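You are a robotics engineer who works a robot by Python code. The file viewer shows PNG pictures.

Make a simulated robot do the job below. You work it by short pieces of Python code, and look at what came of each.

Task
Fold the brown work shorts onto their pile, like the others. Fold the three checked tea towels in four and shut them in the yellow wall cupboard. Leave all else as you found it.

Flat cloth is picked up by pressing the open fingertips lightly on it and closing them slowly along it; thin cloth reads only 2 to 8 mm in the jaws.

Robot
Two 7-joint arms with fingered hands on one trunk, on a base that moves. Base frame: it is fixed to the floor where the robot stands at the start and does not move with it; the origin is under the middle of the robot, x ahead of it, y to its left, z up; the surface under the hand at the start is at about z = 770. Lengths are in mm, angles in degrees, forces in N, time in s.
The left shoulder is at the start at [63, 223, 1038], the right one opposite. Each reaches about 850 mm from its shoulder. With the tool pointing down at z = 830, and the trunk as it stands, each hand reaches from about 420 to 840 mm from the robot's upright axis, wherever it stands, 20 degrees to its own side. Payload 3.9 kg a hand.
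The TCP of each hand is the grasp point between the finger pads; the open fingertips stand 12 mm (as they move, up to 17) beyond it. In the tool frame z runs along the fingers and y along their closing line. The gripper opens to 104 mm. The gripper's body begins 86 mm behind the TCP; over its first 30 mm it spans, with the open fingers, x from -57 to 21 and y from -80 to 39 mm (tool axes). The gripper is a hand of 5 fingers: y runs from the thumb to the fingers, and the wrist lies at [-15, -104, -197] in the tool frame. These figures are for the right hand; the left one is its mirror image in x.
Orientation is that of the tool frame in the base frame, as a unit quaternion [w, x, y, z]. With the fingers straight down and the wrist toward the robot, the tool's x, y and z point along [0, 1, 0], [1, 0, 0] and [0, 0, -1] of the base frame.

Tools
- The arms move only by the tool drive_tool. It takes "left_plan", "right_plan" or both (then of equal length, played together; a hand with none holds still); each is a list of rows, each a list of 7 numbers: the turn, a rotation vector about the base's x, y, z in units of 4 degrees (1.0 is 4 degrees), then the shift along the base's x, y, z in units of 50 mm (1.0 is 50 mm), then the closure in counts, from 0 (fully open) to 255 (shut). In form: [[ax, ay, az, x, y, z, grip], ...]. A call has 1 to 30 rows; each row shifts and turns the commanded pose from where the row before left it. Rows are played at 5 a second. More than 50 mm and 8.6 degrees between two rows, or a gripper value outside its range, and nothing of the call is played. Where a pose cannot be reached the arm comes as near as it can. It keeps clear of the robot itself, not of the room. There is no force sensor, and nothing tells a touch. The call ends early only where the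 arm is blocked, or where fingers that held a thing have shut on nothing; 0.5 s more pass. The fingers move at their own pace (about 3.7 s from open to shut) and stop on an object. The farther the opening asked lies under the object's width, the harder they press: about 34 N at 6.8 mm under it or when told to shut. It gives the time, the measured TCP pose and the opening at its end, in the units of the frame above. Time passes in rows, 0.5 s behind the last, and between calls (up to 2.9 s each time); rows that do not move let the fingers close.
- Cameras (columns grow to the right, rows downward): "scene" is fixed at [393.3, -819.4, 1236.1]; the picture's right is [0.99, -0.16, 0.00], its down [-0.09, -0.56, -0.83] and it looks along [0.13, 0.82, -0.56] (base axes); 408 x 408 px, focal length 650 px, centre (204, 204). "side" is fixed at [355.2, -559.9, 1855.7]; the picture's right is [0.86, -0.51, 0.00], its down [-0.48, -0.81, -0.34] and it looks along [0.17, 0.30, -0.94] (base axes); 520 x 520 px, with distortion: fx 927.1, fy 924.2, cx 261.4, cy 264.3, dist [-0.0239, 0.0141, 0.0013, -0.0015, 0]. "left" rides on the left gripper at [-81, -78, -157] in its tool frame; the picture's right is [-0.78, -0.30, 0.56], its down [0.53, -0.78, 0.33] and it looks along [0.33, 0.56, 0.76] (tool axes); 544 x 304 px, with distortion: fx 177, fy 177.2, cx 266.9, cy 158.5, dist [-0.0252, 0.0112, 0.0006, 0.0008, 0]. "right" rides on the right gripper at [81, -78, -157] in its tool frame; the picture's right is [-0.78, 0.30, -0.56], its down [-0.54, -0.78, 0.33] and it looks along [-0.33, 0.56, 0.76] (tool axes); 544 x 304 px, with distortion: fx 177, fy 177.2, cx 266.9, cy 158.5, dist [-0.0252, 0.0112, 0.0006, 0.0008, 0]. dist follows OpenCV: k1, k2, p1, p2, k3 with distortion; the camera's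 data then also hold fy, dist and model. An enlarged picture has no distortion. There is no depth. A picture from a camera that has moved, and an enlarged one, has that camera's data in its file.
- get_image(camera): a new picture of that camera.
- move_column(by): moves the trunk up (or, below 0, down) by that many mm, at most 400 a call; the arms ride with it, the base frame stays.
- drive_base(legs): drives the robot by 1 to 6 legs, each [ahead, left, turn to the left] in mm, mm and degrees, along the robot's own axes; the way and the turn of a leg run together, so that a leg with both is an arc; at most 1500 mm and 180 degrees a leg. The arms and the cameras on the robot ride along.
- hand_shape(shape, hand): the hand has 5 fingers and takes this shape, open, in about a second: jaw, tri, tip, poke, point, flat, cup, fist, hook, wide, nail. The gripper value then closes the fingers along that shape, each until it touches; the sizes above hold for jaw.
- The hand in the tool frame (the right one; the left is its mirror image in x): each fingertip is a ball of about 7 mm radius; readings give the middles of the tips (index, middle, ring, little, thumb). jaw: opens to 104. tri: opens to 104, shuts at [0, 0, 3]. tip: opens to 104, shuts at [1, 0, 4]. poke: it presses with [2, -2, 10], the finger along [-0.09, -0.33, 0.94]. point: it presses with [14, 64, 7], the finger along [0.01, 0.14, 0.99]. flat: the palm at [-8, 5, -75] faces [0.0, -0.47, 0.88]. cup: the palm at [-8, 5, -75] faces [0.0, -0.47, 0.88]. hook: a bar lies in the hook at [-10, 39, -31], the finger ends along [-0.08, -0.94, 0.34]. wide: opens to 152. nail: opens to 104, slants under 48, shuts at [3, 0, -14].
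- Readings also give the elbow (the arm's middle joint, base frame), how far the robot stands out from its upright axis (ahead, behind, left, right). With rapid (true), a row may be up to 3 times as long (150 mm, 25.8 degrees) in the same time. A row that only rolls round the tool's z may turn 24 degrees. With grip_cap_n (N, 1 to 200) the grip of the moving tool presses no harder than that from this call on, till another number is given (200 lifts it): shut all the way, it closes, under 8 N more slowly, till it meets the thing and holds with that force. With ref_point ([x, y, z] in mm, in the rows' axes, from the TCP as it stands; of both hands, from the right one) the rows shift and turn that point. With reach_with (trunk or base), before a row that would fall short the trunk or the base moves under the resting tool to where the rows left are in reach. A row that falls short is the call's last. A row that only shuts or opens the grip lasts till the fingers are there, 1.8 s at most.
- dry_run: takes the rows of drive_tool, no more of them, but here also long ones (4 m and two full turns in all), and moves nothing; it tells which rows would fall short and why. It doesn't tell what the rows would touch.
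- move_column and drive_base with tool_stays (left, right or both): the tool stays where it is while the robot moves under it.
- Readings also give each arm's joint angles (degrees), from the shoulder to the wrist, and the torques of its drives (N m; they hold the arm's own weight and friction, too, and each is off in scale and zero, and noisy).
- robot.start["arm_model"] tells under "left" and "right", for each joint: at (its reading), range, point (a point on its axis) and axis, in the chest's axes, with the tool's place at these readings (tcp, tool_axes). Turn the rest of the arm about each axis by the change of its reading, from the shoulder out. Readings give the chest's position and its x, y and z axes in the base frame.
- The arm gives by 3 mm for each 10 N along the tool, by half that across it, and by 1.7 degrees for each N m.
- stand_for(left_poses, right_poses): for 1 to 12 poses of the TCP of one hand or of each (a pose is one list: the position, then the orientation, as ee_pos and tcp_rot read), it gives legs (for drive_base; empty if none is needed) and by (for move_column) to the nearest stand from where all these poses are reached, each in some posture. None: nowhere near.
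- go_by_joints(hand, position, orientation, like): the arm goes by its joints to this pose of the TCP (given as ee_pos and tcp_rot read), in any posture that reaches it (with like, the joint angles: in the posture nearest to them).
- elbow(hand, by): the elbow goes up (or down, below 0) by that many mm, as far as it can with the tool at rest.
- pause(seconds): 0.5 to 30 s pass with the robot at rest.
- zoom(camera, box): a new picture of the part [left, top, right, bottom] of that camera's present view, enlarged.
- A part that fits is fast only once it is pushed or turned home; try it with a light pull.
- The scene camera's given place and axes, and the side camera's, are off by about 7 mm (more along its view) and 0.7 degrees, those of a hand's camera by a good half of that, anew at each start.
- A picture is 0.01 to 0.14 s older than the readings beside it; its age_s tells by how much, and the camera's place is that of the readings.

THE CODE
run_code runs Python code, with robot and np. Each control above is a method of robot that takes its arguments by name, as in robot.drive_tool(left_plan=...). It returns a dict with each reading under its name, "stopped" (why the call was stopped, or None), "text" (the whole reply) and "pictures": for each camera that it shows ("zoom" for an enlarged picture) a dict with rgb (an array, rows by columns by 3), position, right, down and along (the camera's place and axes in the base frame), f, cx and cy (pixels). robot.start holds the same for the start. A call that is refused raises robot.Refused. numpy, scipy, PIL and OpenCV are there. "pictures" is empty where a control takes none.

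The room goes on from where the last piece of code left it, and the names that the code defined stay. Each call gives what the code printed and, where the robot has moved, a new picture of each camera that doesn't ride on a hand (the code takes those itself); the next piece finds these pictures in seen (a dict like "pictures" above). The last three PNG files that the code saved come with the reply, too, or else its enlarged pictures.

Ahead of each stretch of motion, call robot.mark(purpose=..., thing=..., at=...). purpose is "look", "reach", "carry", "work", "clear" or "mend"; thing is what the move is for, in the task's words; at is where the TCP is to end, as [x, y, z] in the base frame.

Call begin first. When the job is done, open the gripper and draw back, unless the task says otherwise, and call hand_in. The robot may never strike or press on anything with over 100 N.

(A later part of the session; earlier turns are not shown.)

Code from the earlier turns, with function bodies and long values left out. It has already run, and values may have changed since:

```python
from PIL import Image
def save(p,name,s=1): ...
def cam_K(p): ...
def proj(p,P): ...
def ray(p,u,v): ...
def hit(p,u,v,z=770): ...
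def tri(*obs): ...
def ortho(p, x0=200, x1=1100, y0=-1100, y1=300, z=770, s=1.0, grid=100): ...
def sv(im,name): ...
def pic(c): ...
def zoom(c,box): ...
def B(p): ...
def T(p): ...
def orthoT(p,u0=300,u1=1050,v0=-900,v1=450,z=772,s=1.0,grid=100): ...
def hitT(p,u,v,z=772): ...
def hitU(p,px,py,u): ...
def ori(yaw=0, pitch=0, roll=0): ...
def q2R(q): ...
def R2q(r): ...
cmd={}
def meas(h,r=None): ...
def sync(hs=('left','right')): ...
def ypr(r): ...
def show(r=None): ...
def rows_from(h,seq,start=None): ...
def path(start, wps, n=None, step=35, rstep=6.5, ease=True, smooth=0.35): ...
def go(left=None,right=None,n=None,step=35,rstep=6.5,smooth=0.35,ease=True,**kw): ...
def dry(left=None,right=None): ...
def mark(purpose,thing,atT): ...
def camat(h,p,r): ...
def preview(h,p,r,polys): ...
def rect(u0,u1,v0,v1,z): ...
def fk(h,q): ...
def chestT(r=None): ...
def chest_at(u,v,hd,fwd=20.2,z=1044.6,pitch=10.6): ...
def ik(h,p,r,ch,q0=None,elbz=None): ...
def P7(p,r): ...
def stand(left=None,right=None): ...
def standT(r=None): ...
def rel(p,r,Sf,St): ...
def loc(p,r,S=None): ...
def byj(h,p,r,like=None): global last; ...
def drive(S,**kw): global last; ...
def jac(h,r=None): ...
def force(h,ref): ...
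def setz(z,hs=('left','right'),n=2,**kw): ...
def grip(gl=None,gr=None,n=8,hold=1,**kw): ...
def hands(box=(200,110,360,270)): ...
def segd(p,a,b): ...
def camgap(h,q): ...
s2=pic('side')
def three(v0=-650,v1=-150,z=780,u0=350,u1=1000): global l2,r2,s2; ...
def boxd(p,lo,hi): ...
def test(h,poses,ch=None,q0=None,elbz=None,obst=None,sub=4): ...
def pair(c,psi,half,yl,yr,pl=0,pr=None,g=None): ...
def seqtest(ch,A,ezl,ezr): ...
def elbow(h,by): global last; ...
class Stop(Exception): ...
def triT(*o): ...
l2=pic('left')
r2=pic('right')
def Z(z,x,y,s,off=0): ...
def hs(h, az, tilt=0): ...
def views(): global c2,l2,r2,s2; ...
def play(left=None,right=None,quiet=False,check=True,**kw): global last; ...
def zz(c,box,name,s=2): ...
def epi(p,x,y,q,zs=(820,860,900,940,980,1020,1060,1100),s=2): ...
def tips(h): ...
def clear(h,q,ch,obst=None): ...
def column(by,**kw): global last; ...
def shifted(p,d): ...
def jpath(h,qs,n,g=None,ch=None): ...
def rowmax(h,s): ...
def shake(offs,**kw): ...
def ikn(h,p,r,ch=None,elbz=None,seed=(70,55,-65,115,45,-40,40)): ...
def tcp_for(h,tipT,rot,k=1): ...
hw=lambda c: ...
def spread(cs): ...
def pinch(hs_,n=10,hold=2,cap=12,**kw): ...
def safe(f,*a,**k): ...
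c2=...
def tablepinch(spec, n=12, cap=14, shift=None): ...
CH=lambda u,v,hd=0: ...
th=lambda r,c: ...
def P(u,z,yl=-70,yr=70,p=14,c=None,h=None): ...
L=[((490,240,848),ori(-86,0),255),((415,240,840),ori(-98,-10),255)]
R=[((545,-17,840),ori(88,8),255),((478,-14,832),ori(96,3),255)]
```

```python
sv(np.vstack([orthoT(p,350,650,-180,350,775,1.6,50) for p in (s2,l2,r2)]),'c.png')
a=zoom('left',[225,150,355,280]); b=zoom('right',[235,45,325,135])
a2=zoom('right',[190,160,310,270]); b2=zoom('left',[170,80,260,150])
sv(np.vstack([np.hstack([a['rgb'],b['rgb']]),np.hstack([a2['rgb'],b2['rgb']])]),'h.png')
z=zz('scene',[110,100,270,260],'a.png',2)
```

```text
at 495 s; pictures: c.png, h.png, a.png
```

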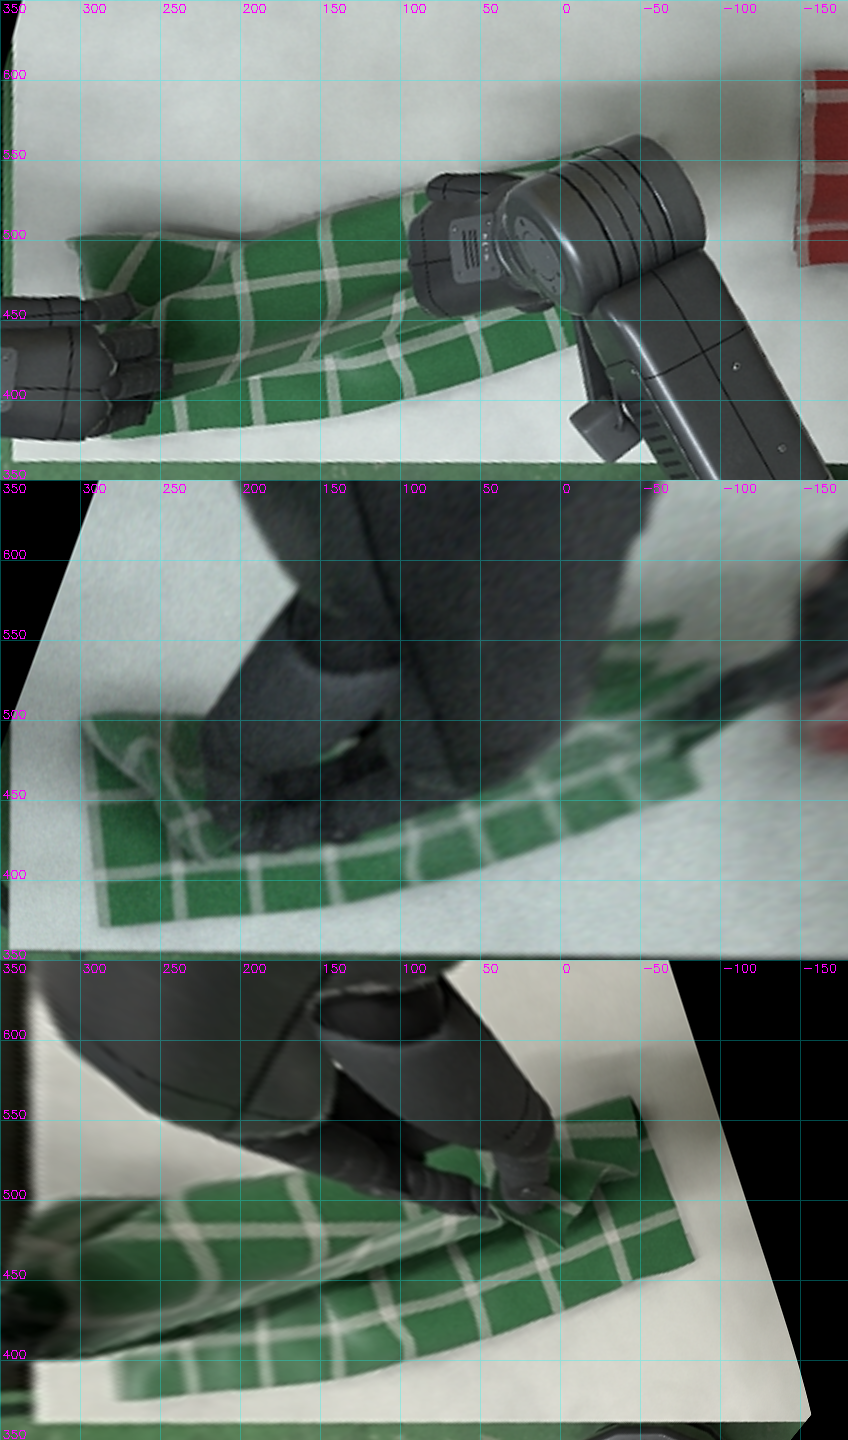

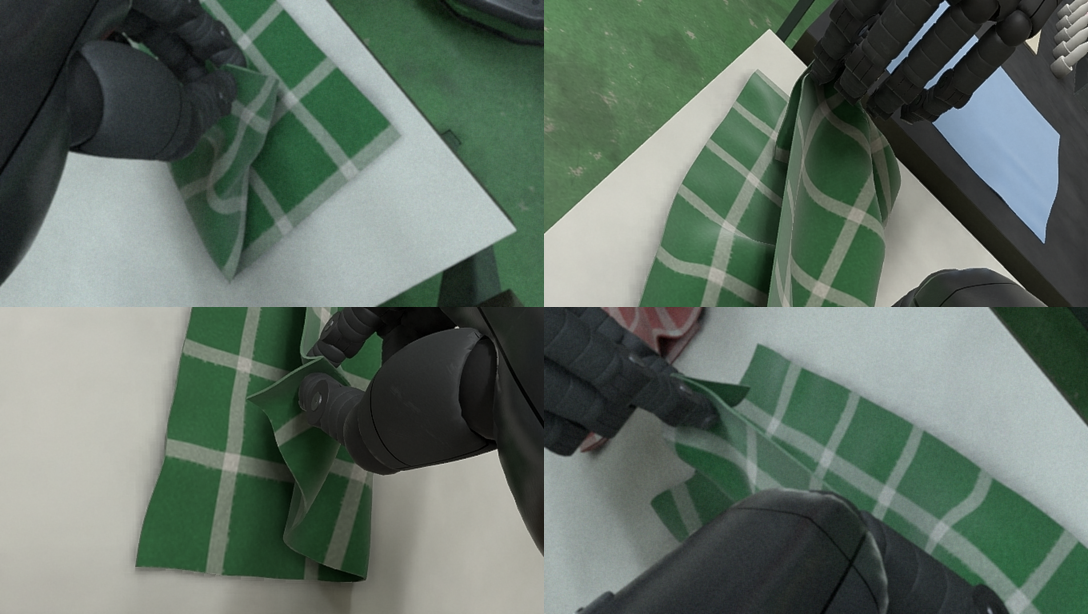

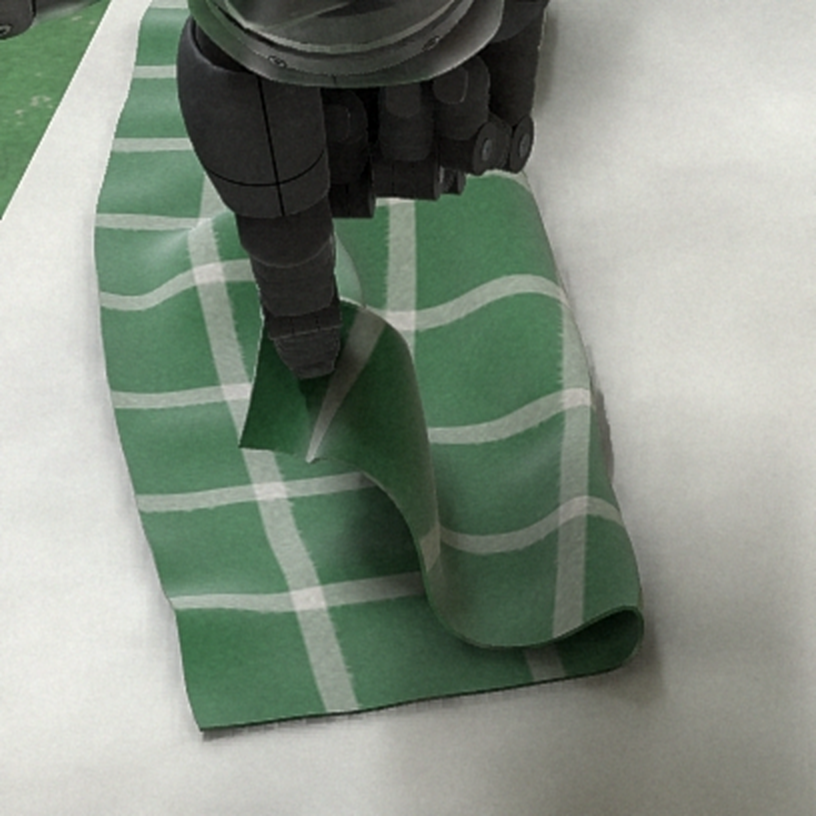

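```python
print(triT((a,277,78),(b,231,152)))
print(triT((a,280,115),(b,231,152)))
print('right corner',triT((a2,247,89),(z,240/2,446/2)), triT((a2,247,89),(b2,205,80)))
print(tips('left')[[0,4]],tips('right')[[0,4]])
a=zz('left',[255,160,325,250],'a.png',2); b=zz('right',[255,60,305,110],'b.png',2)
```

```text
(array([412.2, 224.4, 772.1]), [4.3, 4.3])
(array([419.2, 240.8, 763.9]), [2.5, 2.5])
right corner (array([464.8, -11.4, 797.5]), [2.1, 2.1]) (array([457.7, -18.7, 807.9]), [2.0, 2.0])
[[407.2 224.4 835.5]
 [414.1 232.9 843.3]] [[473.2  -0.4 829.2]
 [477.1 -15.  832.7]]
at 498 s; pictures: a.png, b.png
```

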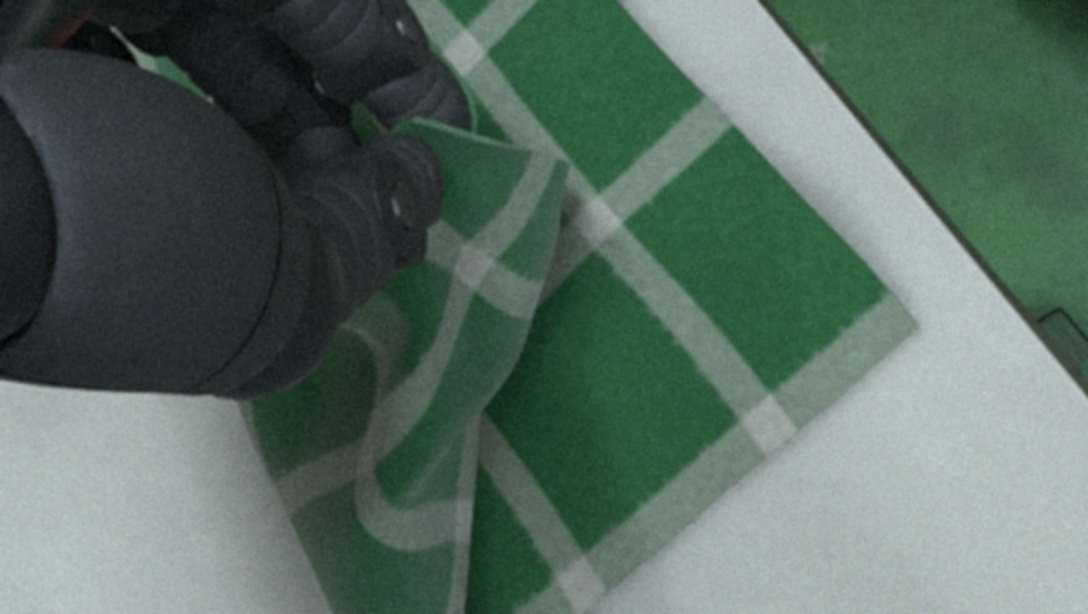

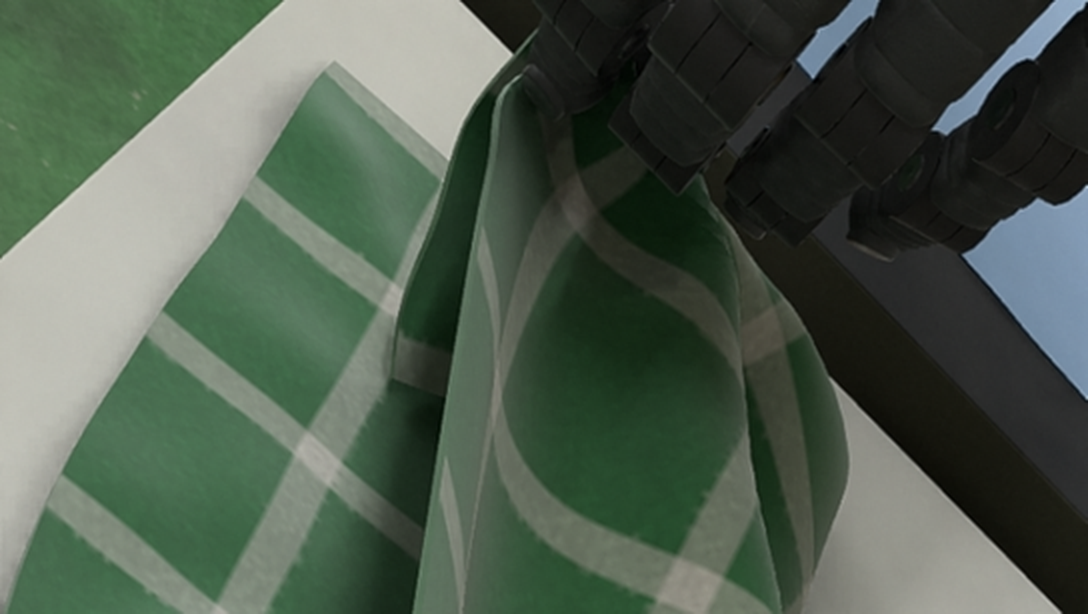

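```python
L=[((422,252,864),ori(-98,-14),255),((420,292,860),ori(-100,-22),255)]
R=[((477,-6,834),ori(96,3),255),((477,26,834),ori(96,3),255)]
test('left',L,ch=CH(-26.5,95.4)); test('right',R,ch=CH(-26.5,95.4))
safe(go,left=L,right=R,step=18)
views()
a=zoom('left',[225,150,355,280]); b=zoom('right',[235,45,325,135])
sv(np.vstack([np.hstack([a['rgb'],b['rgb']]),np.array(Image.fromarray(orthoT(s2,350,650,-180,350,775,1.6,50)).resize((1088,616)))]),'h.png')
```

```text
l [422. 252. 864.] e 0.0 q [ 76.  42. -87.  92.  96. -68. -52.] elb [ 240.  523. 1119.] cam 93 cup/table [257 123]
   l [420. 292. 860.] e 0.0 q [ 78.  44. -90.  94.  91. -72. -52.] elb [ 235.  532. 1129.] cam 90 cup/table [259 112]
   r [477.  -6. 834.] e 0.0 q [ 49.  22. -40.  70.  80. -84. -69.] elb [ 228. -239.  992.] cam 65 cup/table [142 106]
   r [477.  26. 834.] e 0.0 q [ 50.  19. -42.  70.  79. -83. -66.] elb [ 234. -221.  991.] cam 66 cup/table [144 106]
t 502.5 stopped: None
  left [420.  285.9 861.7] ypr [-99.9 -20.9   0.5] w 1.2 err [-0.  -6.1  1.7] elb [ 234.7  531.9 1131. ] q [ 78.   43.9 -89.6  95.1  91.5 -71.  -51.1]
  right [475.1  30.3 835.5] ypr [96.1  3.5  0.4] w 7.0 err [-1.9  4.3  1.5] elb [ 234.9 -222.6  989. ] q [ 49.1  19.3 -41.7  71.4  78.8 -83.  -65. ]
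  base [-26.4  95.4] 0.1 chest [ -44.7   96.3 1190.2] trunk [-304.0, 87.0]
at 503 s; pictures: scene, side, a.png, b.png, h.png
```

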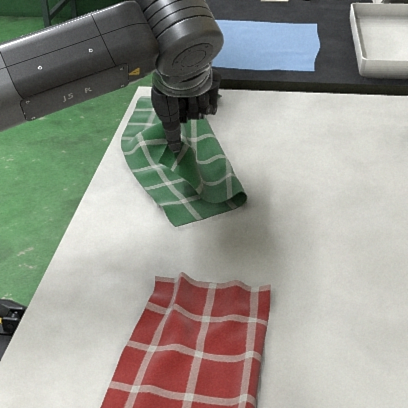

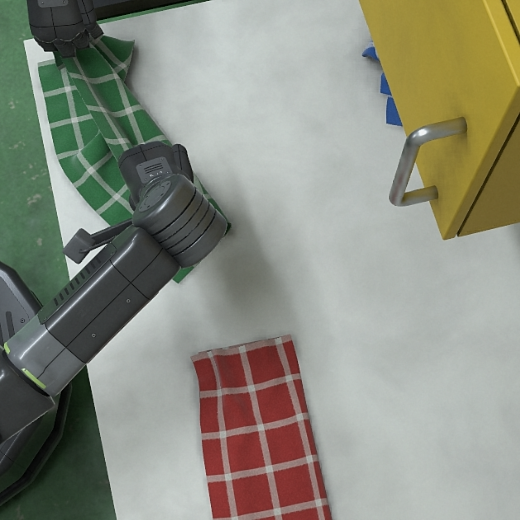

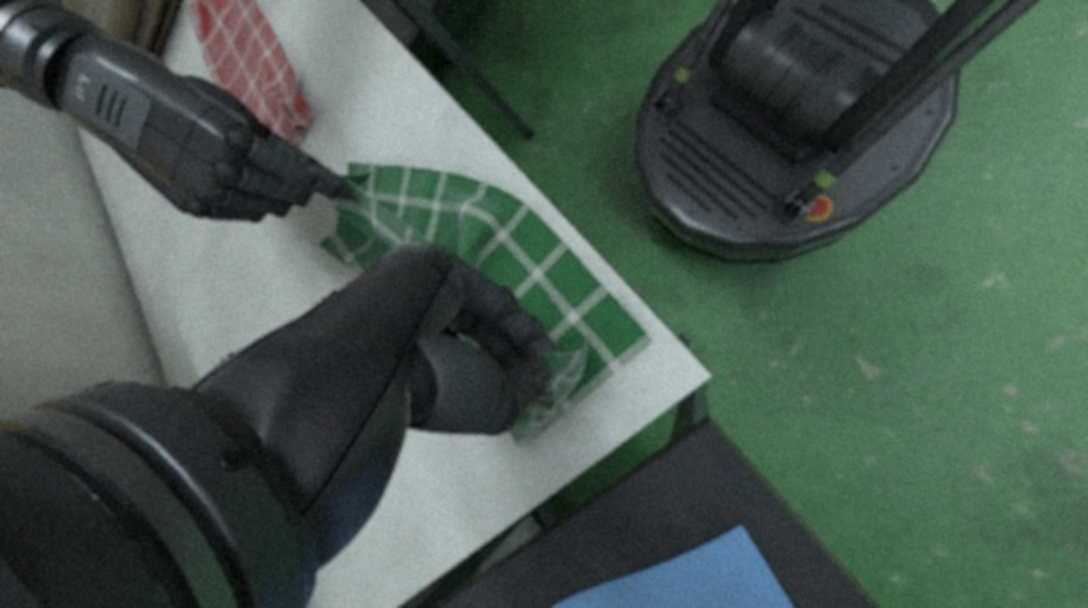

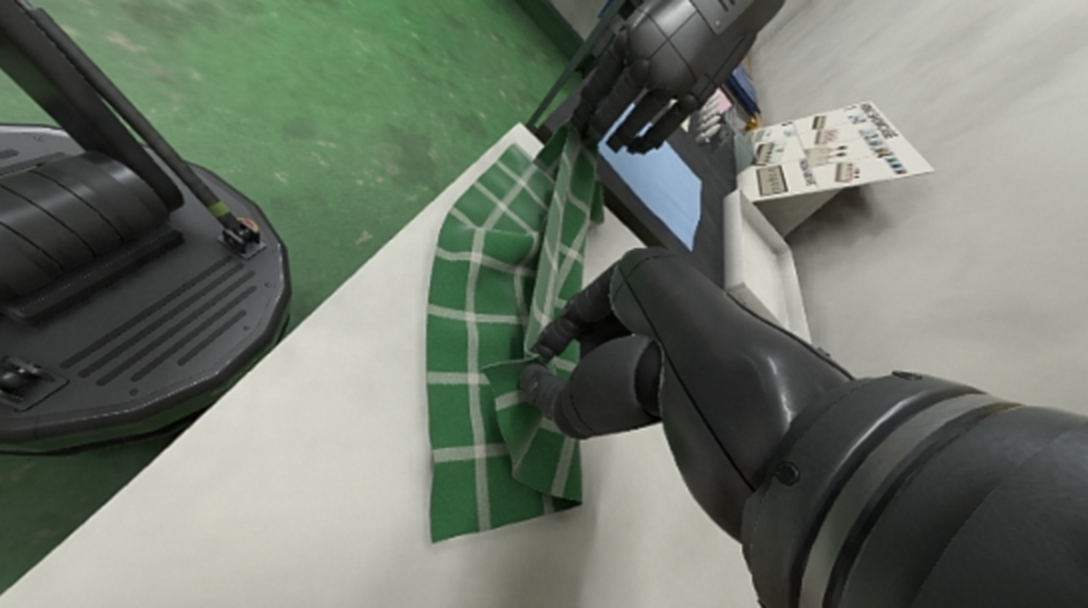

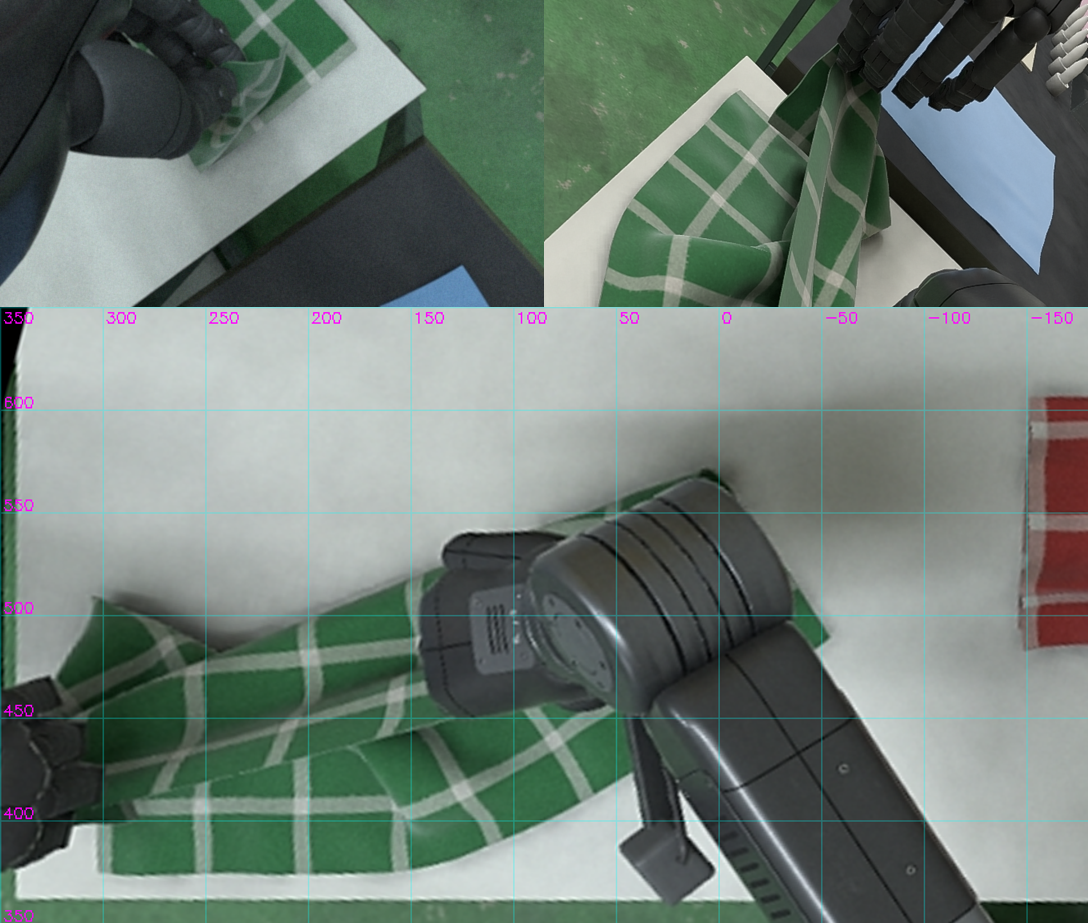

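```python
a=zz('left',[245,150,315,230],'a.png',2); b=zz('right',[255,55,305,105],'b.png',2)
c=zz('scene',[110,90,270,240],'c.png',2)
print(tips('left')[[0,4]])
```

```text
[[411.6 274.  851.3]
 [419.6 281.6 861.1]]
at 503 s; pictures: a.png, b.png, c.png
```

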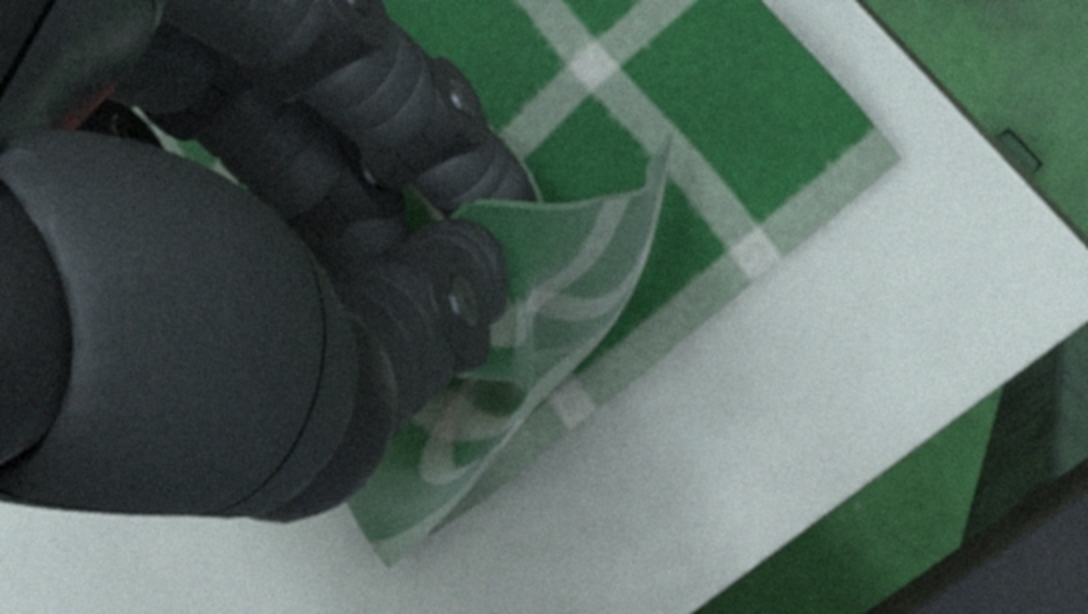

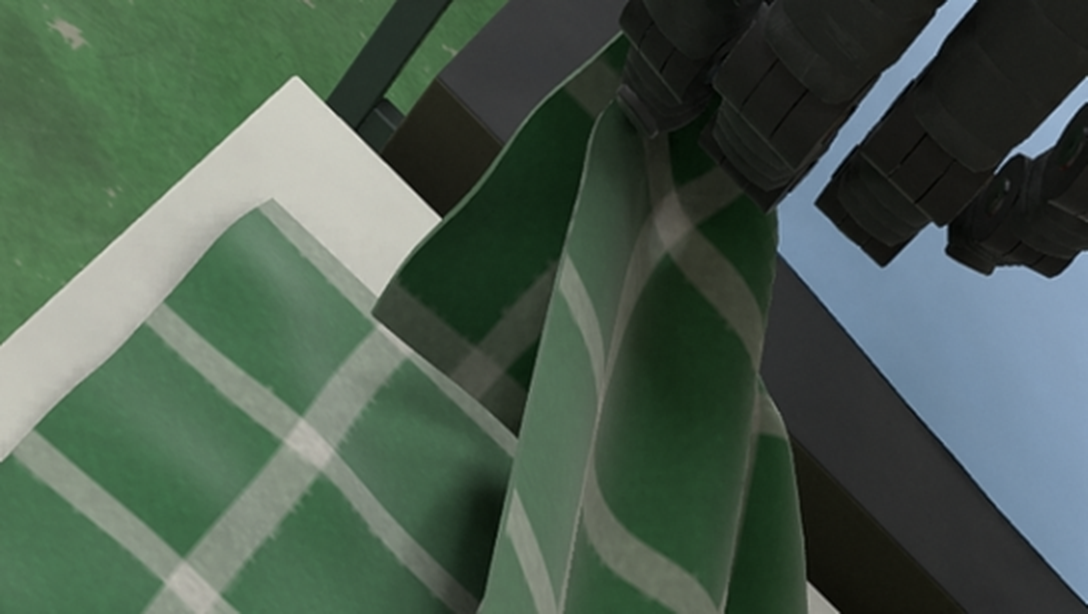

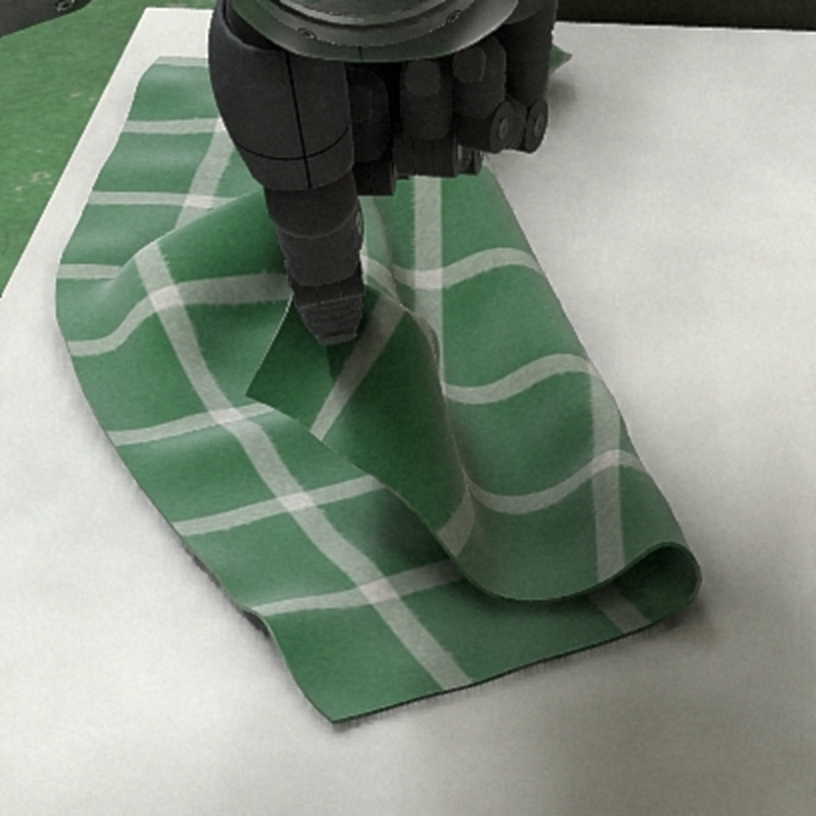

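```python
print('A',triT((a,670/2,135/2),(b,373/2,316/2)))
print('A stripe26',triT((a,625/2,300/2),(b,460/2,385/2)))
print('B',triT((c,247/2,394/2),(r2,485/2,368/2)))
print(tips('right')[[0,4]])
```

```text
A (array([398.8, 274.6, 784.1]), [1.9, 1.9])
A stripe26 (array([422.9, 291.2, 778.2]), [3.5, 3.5])
B (array([458.6,  39.1, 804.4]), [1.1, 1.1])
[[473.8  45.  831.3]
 [475.4  28.7 835.9]]
at 503 s; pictures: none, as the robot has not moved
```

```python
mark('work','green tea towel',(392,222,800))
L=[((410,296,848),ori(-99,-20),255),((400,262,828),ori(-96,-14),255),((391,226,799),ori(-92,-5),255)]
R=[((477,26,833),ori(96,3),255),((476,2,829),ori(98,3),255),((472,-26,824),ori(100,3),255)]
test('right',R[-1:],ch=CH(-26.5,95.4))
safe(play,left=path(cmd['left'],L,9,smooth=0.3),right=path(cmd['right'],R,9,smooth=0.3))
views()
sv(np.vstack([orthoT(p,350,650,-180,350,775,1.6,50) for p in (s2,l2,r2)]),'c.png')
```

```text
r [472. -26. 824.] e 0.0 q [ 49.  24. -40.  68.  82. -87. -75.] elb [ 225. -246.  993.] cam 58 cup/table [143  96]
STOPPED stopped in row 9 (left hand): the held thing left the tool; the commanded pose is now the measured one stopped in row 9 (left hand): the held thing left the tool; the commanded pose is now the measured one
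t 505.3 stopped: stopped in row 9 (left hand): the held thing left the tool; the commanded pose is now the measured one
  left [390.1 225.2 799.3] ypr [-91.9  -4.9   0.2] w 0.0 err [-0.9 -0.8  0.3] elb [ 216.1  534.9 1084. ] q [ 66.2  44.5 -87.9  95.8  94.5 -52.9 -49.5]
  right [471.6 -26.8 824.2] ypr [99.7  3.2  0.1] w 7.5 err [-0.4 -0.8  0.2] elb [ 224.  -249.7  991. ] q [ 47.9  24.3 -39.8  69.9  82.2 -86.6 -73.8]
  base [-26.4  95.4] 0.1 chest [ -44.9   95.9 1190. ] trunk [-304.0, 87.0]
at 506 s; pictures: scene, side, a.png, b.png, c.png
```

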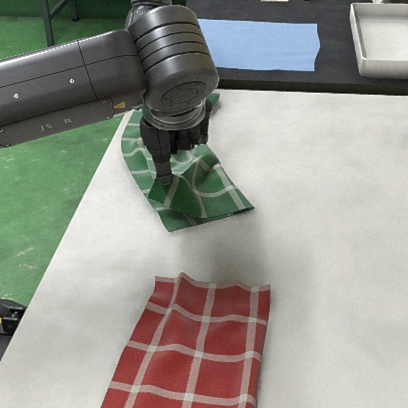

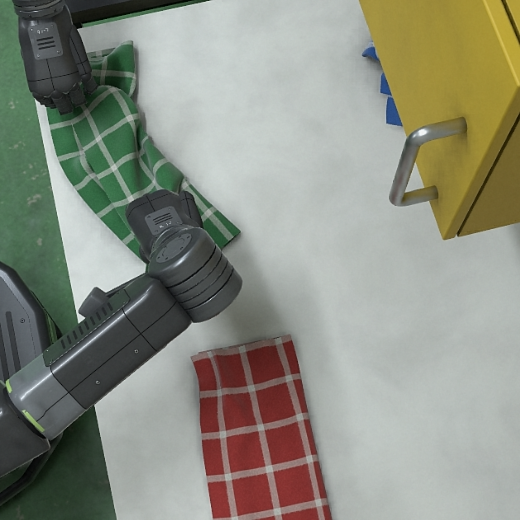

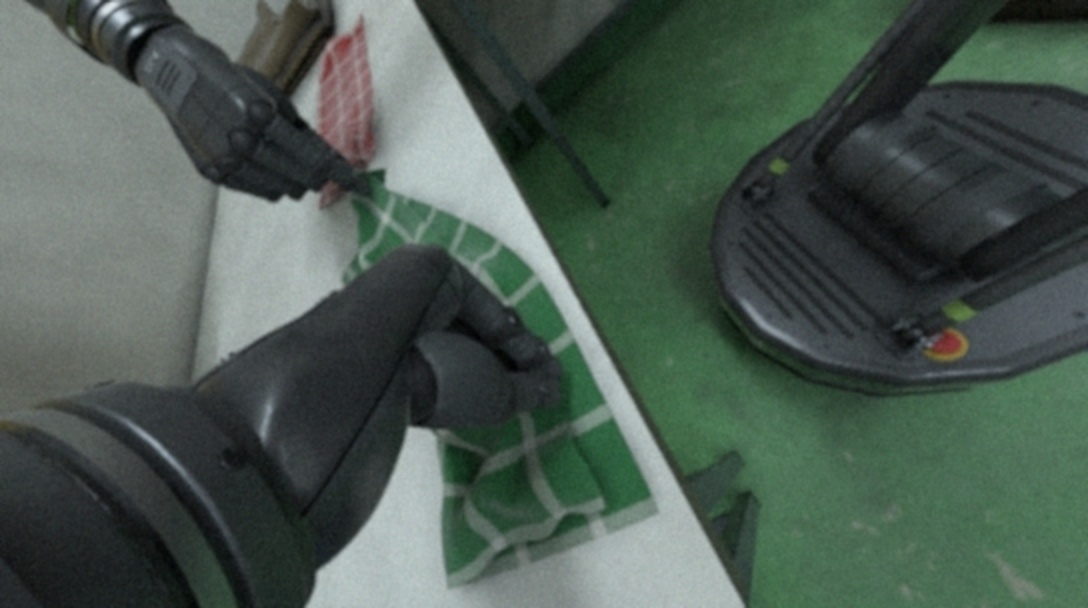

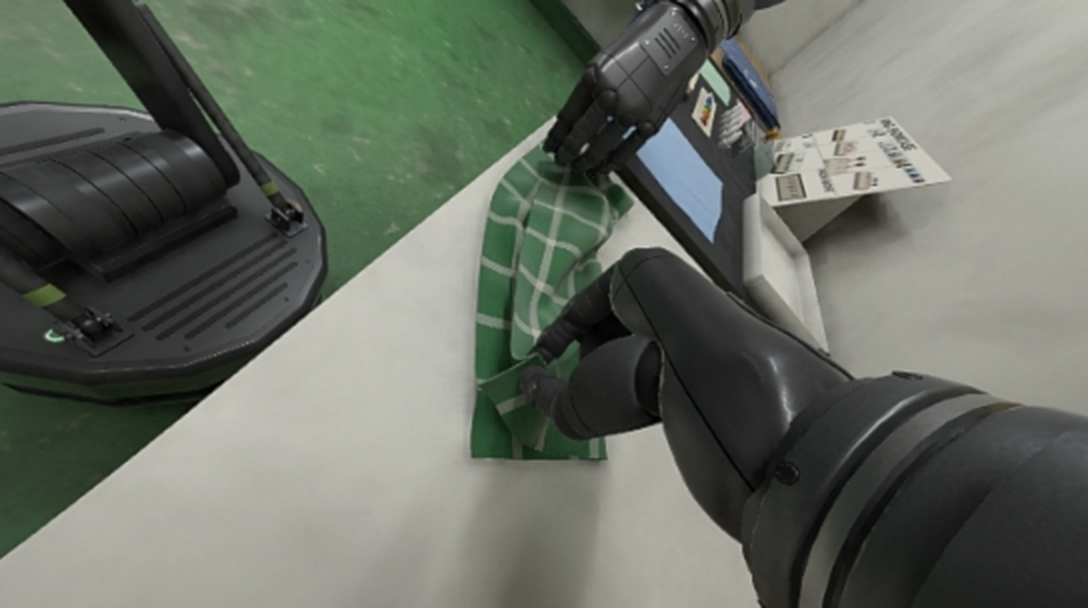

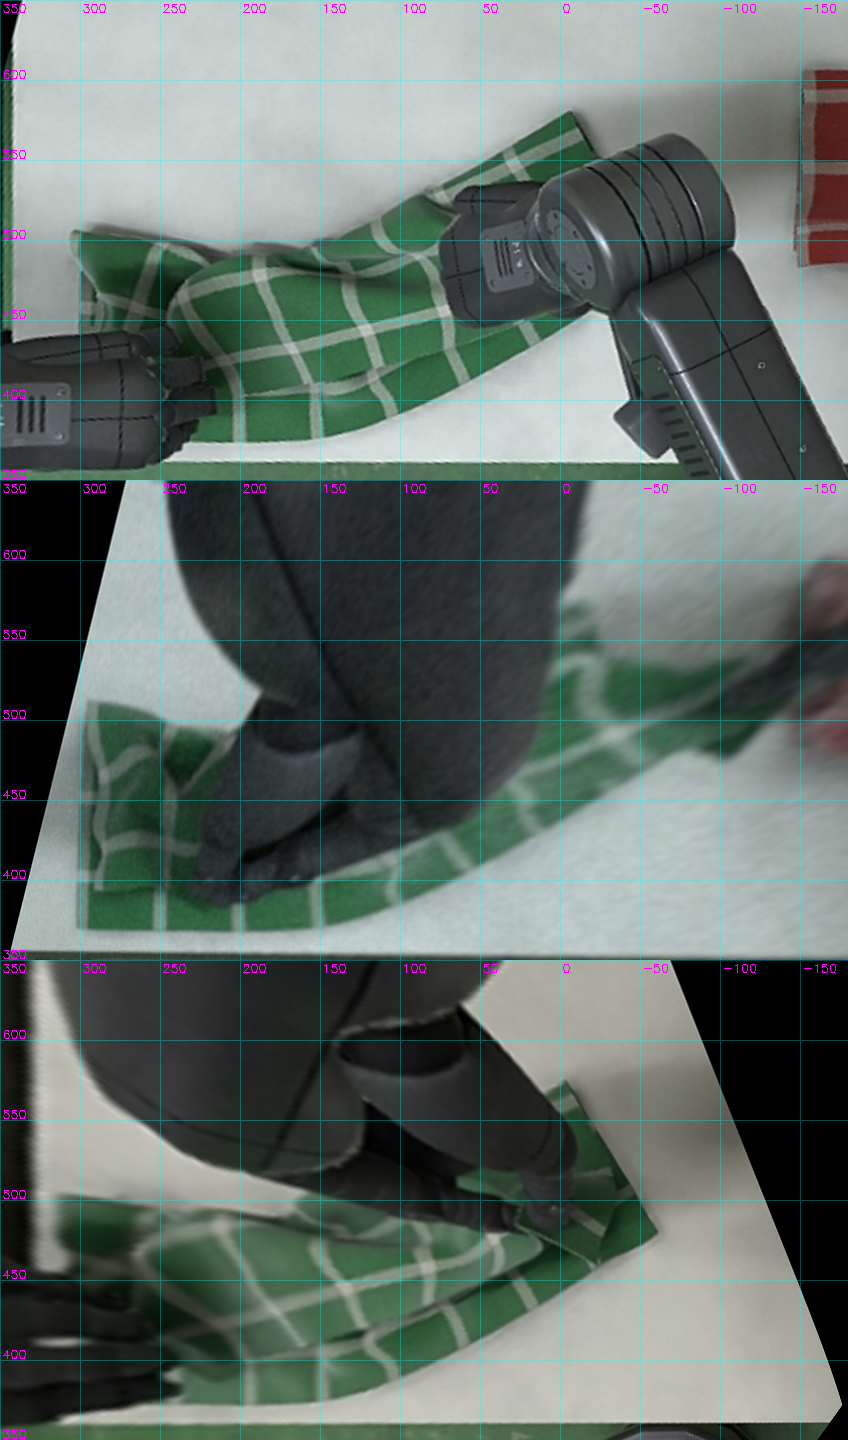

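```python
cmd['left']=(cmd['left'][0],cmd['left'][1],255)
mark('reach','green tea towel',(440,290,835))
L=[((396,232,830),ori(-84,-2),230),((435,288,840),ori(0,1),120)]
test('left',L,ch=CH(-26.5,95.4))
go(left=L)
last=robot.hand_shape(shape='tip',hand='left'); cmd['left']=(cmd['left'][0],cmd['left'][1],0); show()
views()
a=zz('left',[190,130,390,300],'b.png',2)
sv(np.vstack([orthoT(p,350,560,150,350,775,3,50) for p in (s2,l2)]),'c.png')
```

```text
l [396. 232. 830.] e 0.0 q [ 68.  48. -86.  99.  95. -51. -42.] elb [ 204.  552. 1094.] cam 104 cup/table [309  81]
   l [435. 288. 840.] e 0.0 q [ 51.  50. -70. 116.  28. -72.  67.] elb [ 166.  560. 1047.] cam 107 cup/table [310  78]
t 509.5 stopped: None
  left [435.  287.8 839.5] ypr [ 0.1  0.9 -0.1] w 53.8 err [ 0.  -0.2 -0.5] elb [ 173.6  563.2 1065. ] q [ 56.   51.3 -76.5 116.3  28.3 -70.8  70.6]
  right [471.7 -26.6 823.9] ypr [99.7  3.2  0.1] w 7.5 err [ 0.1  0.1 -0.3] elb [ 224.  -249.7  991. ] q [ 47.9  24.3 -39.8  69.8  82.1 -86.6 -73.9]
  base [-26.4  95.4] 0.1 chest [ -45.1   96.  1190.1] trunk [-304.0, 87.0]
t 510.4 stopped: None
  left [435.  288.1 840.4] ypr [ 0.  1. -0.] w 96.8 err [-0.   0.1  0.4] elb [ 173.6  563.2 1065. ] q [ 56.   51.4 -76.5 116.4  28.4 -70.8  70.5]
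  right [471.6 -26.6 824.1] ypr [99.7  3.2  0.1] w 7.5 err [-0.1  0.2 -0.1] elb [ 224.  -249.7  991. ] q [ 47.9  24.3 -39.8  69.8  82.1 -86.6 -73.9]
  base [-26.4  95.4] 0.1 chest [ -45.1   96.1 1190.1] trunk [-304.0, 87.0]
at 511 s; pictures: scene, side, a.png, b.png, c.png
```

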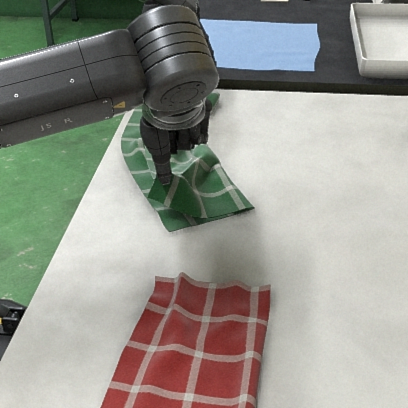

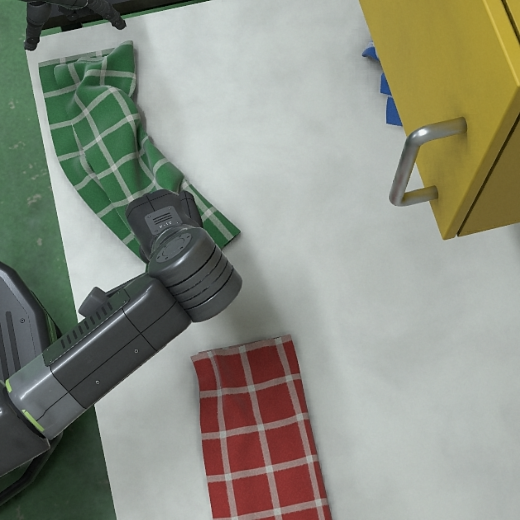

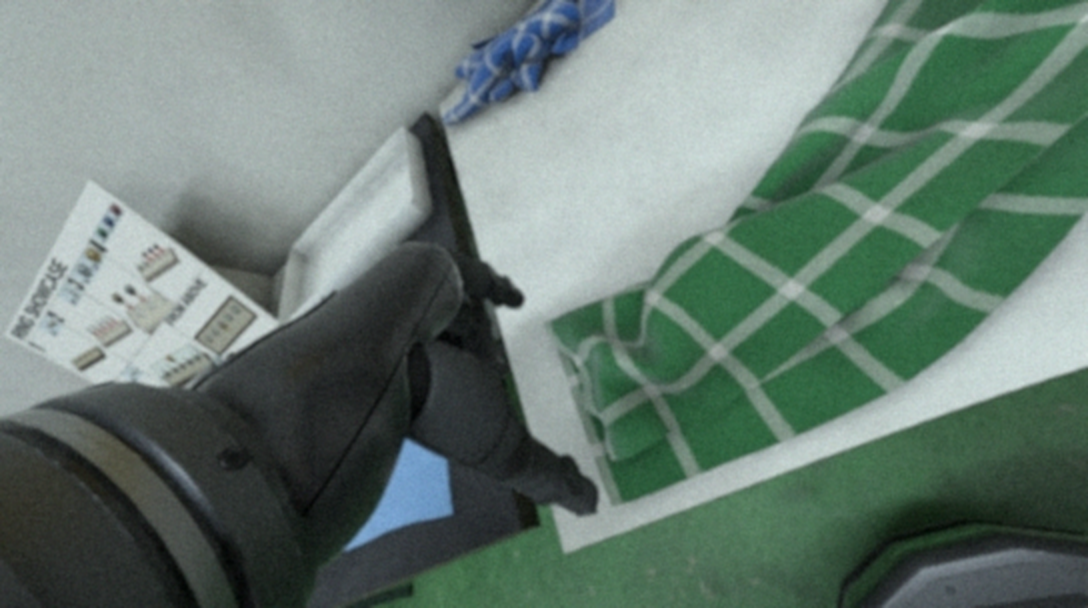

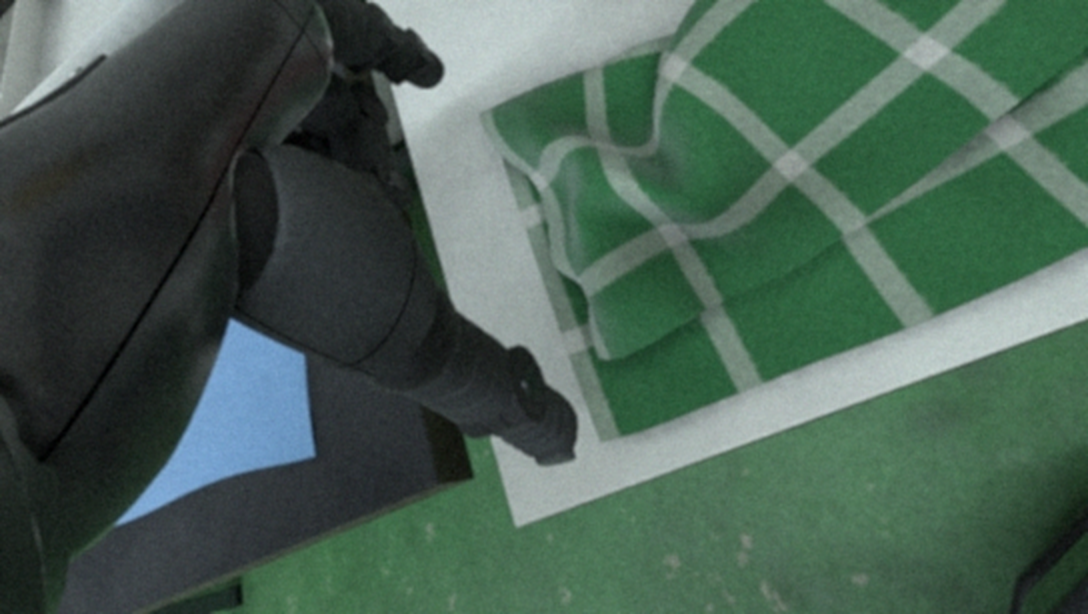

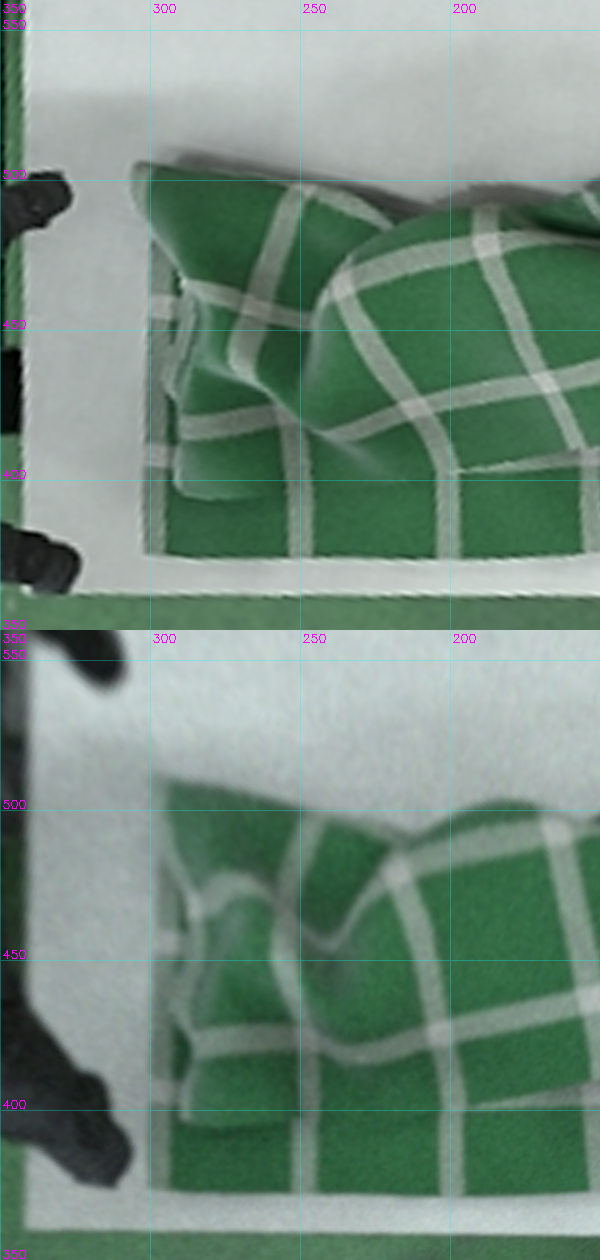

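```python
mark('work','green tea towel',(450,269,781))
go(left=[((450,270,806),ori(0,1),92)],n=6)
print(tips('left')); print(np.array(last['left_fingertips']))
l2=pic('left'); save(l2,'a.png',2)
```

```text
t 513.2 stopped: None
  left [449.6 269.8 806.2] ypr [0.  0.9 0. ] w 63.0 err [-0.4 -0.2  0.2] elb [ 185.1  541.6 1044. ] q [ 53.7  46.  -77.6 109.6  24.6 -68.5  71. ]
  right [471.6 -26.7 824.1] ypr [99.7  3.2  0.1] w 7.5 err [-0.   0.1 -0.1] elb [ 224.  -249.7  991. ] q [ 47.9  24.3 -39.8  69.9  82.1 -86.6 -73.9]
  base [-26.4  95.4] 0.1 chest [ -45.1   95.9 1190.1] trunk [-304.0, 87.0]
[[488.4 269.9 803.1]
 [444.4 278.5 852.8]
 [441.8 294.8 862.2]
 [439.6 305.8 868.9]
 [409.9 270.1 802.5]]
[[  0.1  38.7   3.7]
 [  8.8  -4.5 -46.7]
 [ 25.1  -6.9 -56.1]
 [ 36.1  -9.  -62.8]
 [  0.3 -39.8   3.1]]
at 513 s; pictures: scene, side, a.png
```

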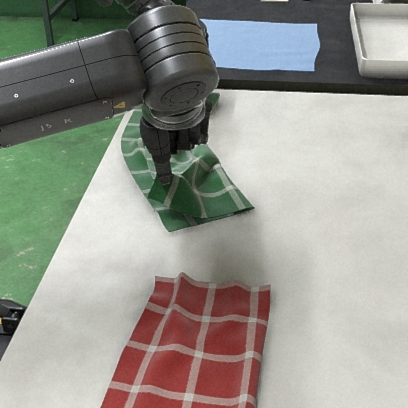

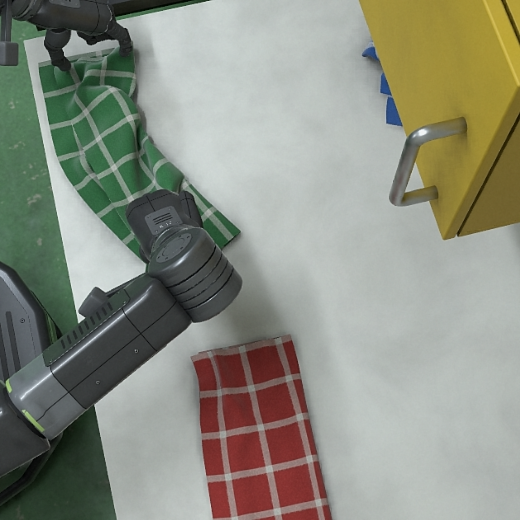

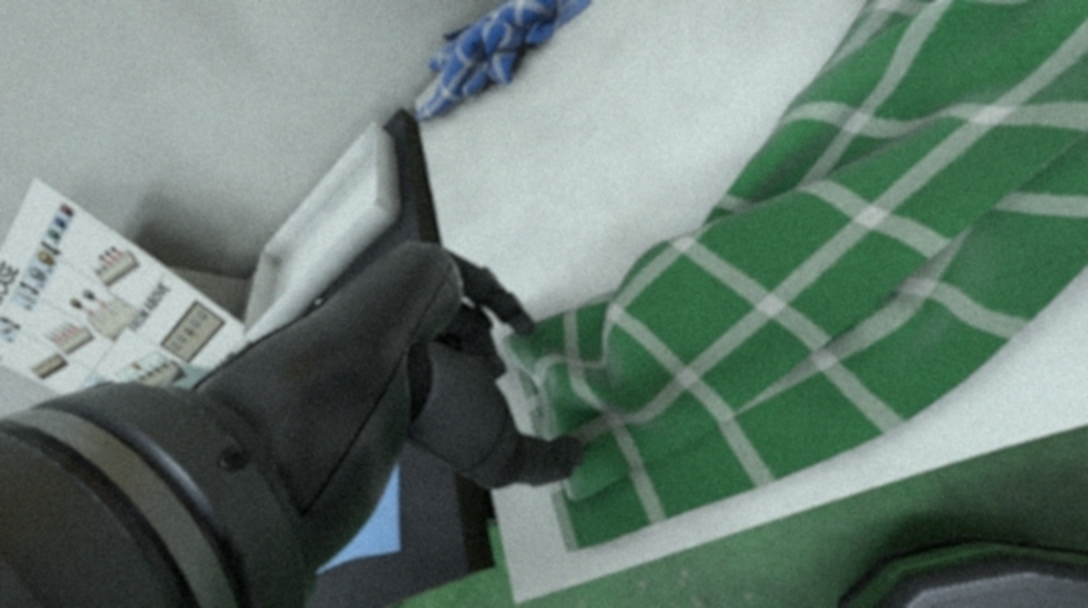

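```python
go(left=[((450,270,781),ori(0,1),92)],n=4,quiet=True)
S=[((450-11*t,270+2.5*t,781),ori(-3*t,1),92-59*t) for t in np.linspace(0.125,1,8)]
play(left=S+[S[-1]]); print(tips('left')[[0,4]])
views()
a=zz('left',[190,130,390,300],'b.png',2)
sv(np.vstack([orthoT(p,350,560,150,350,775,3,50) for p in (s2,l2)]),'c.png')
```

```text
t 516.7 stopped: None
  left [439.  271.8 782.5] ypr [-3.   0.8 -0.4] w 93.5 err [ 0.  -0.7  1.5] elb [ 176.4  546.3 1040. ] q [ 51.9  47.3 -79.7 108.9  22.7 -63.2  70.5]
  right [471.5 -26.8 824.2] ypr [99.7  3.2  0.1] w 7.5 err [-0.1 -0.   0. ] elb [ 225.  -249.4  990. ] q [ 48.   24.3 -39.8  69.9  82.2 -86.7 -73.8]
  base [-26.5  95.4] 0.1 chest [ -45.5   95.6 1189.1] trunk [-304.0, 87.0]
[[492.3 268.8 779.2]
 [383.2 274.7 780.1]]
at 518 s; pictures: scene, side, a.png, b.png, c.png
```

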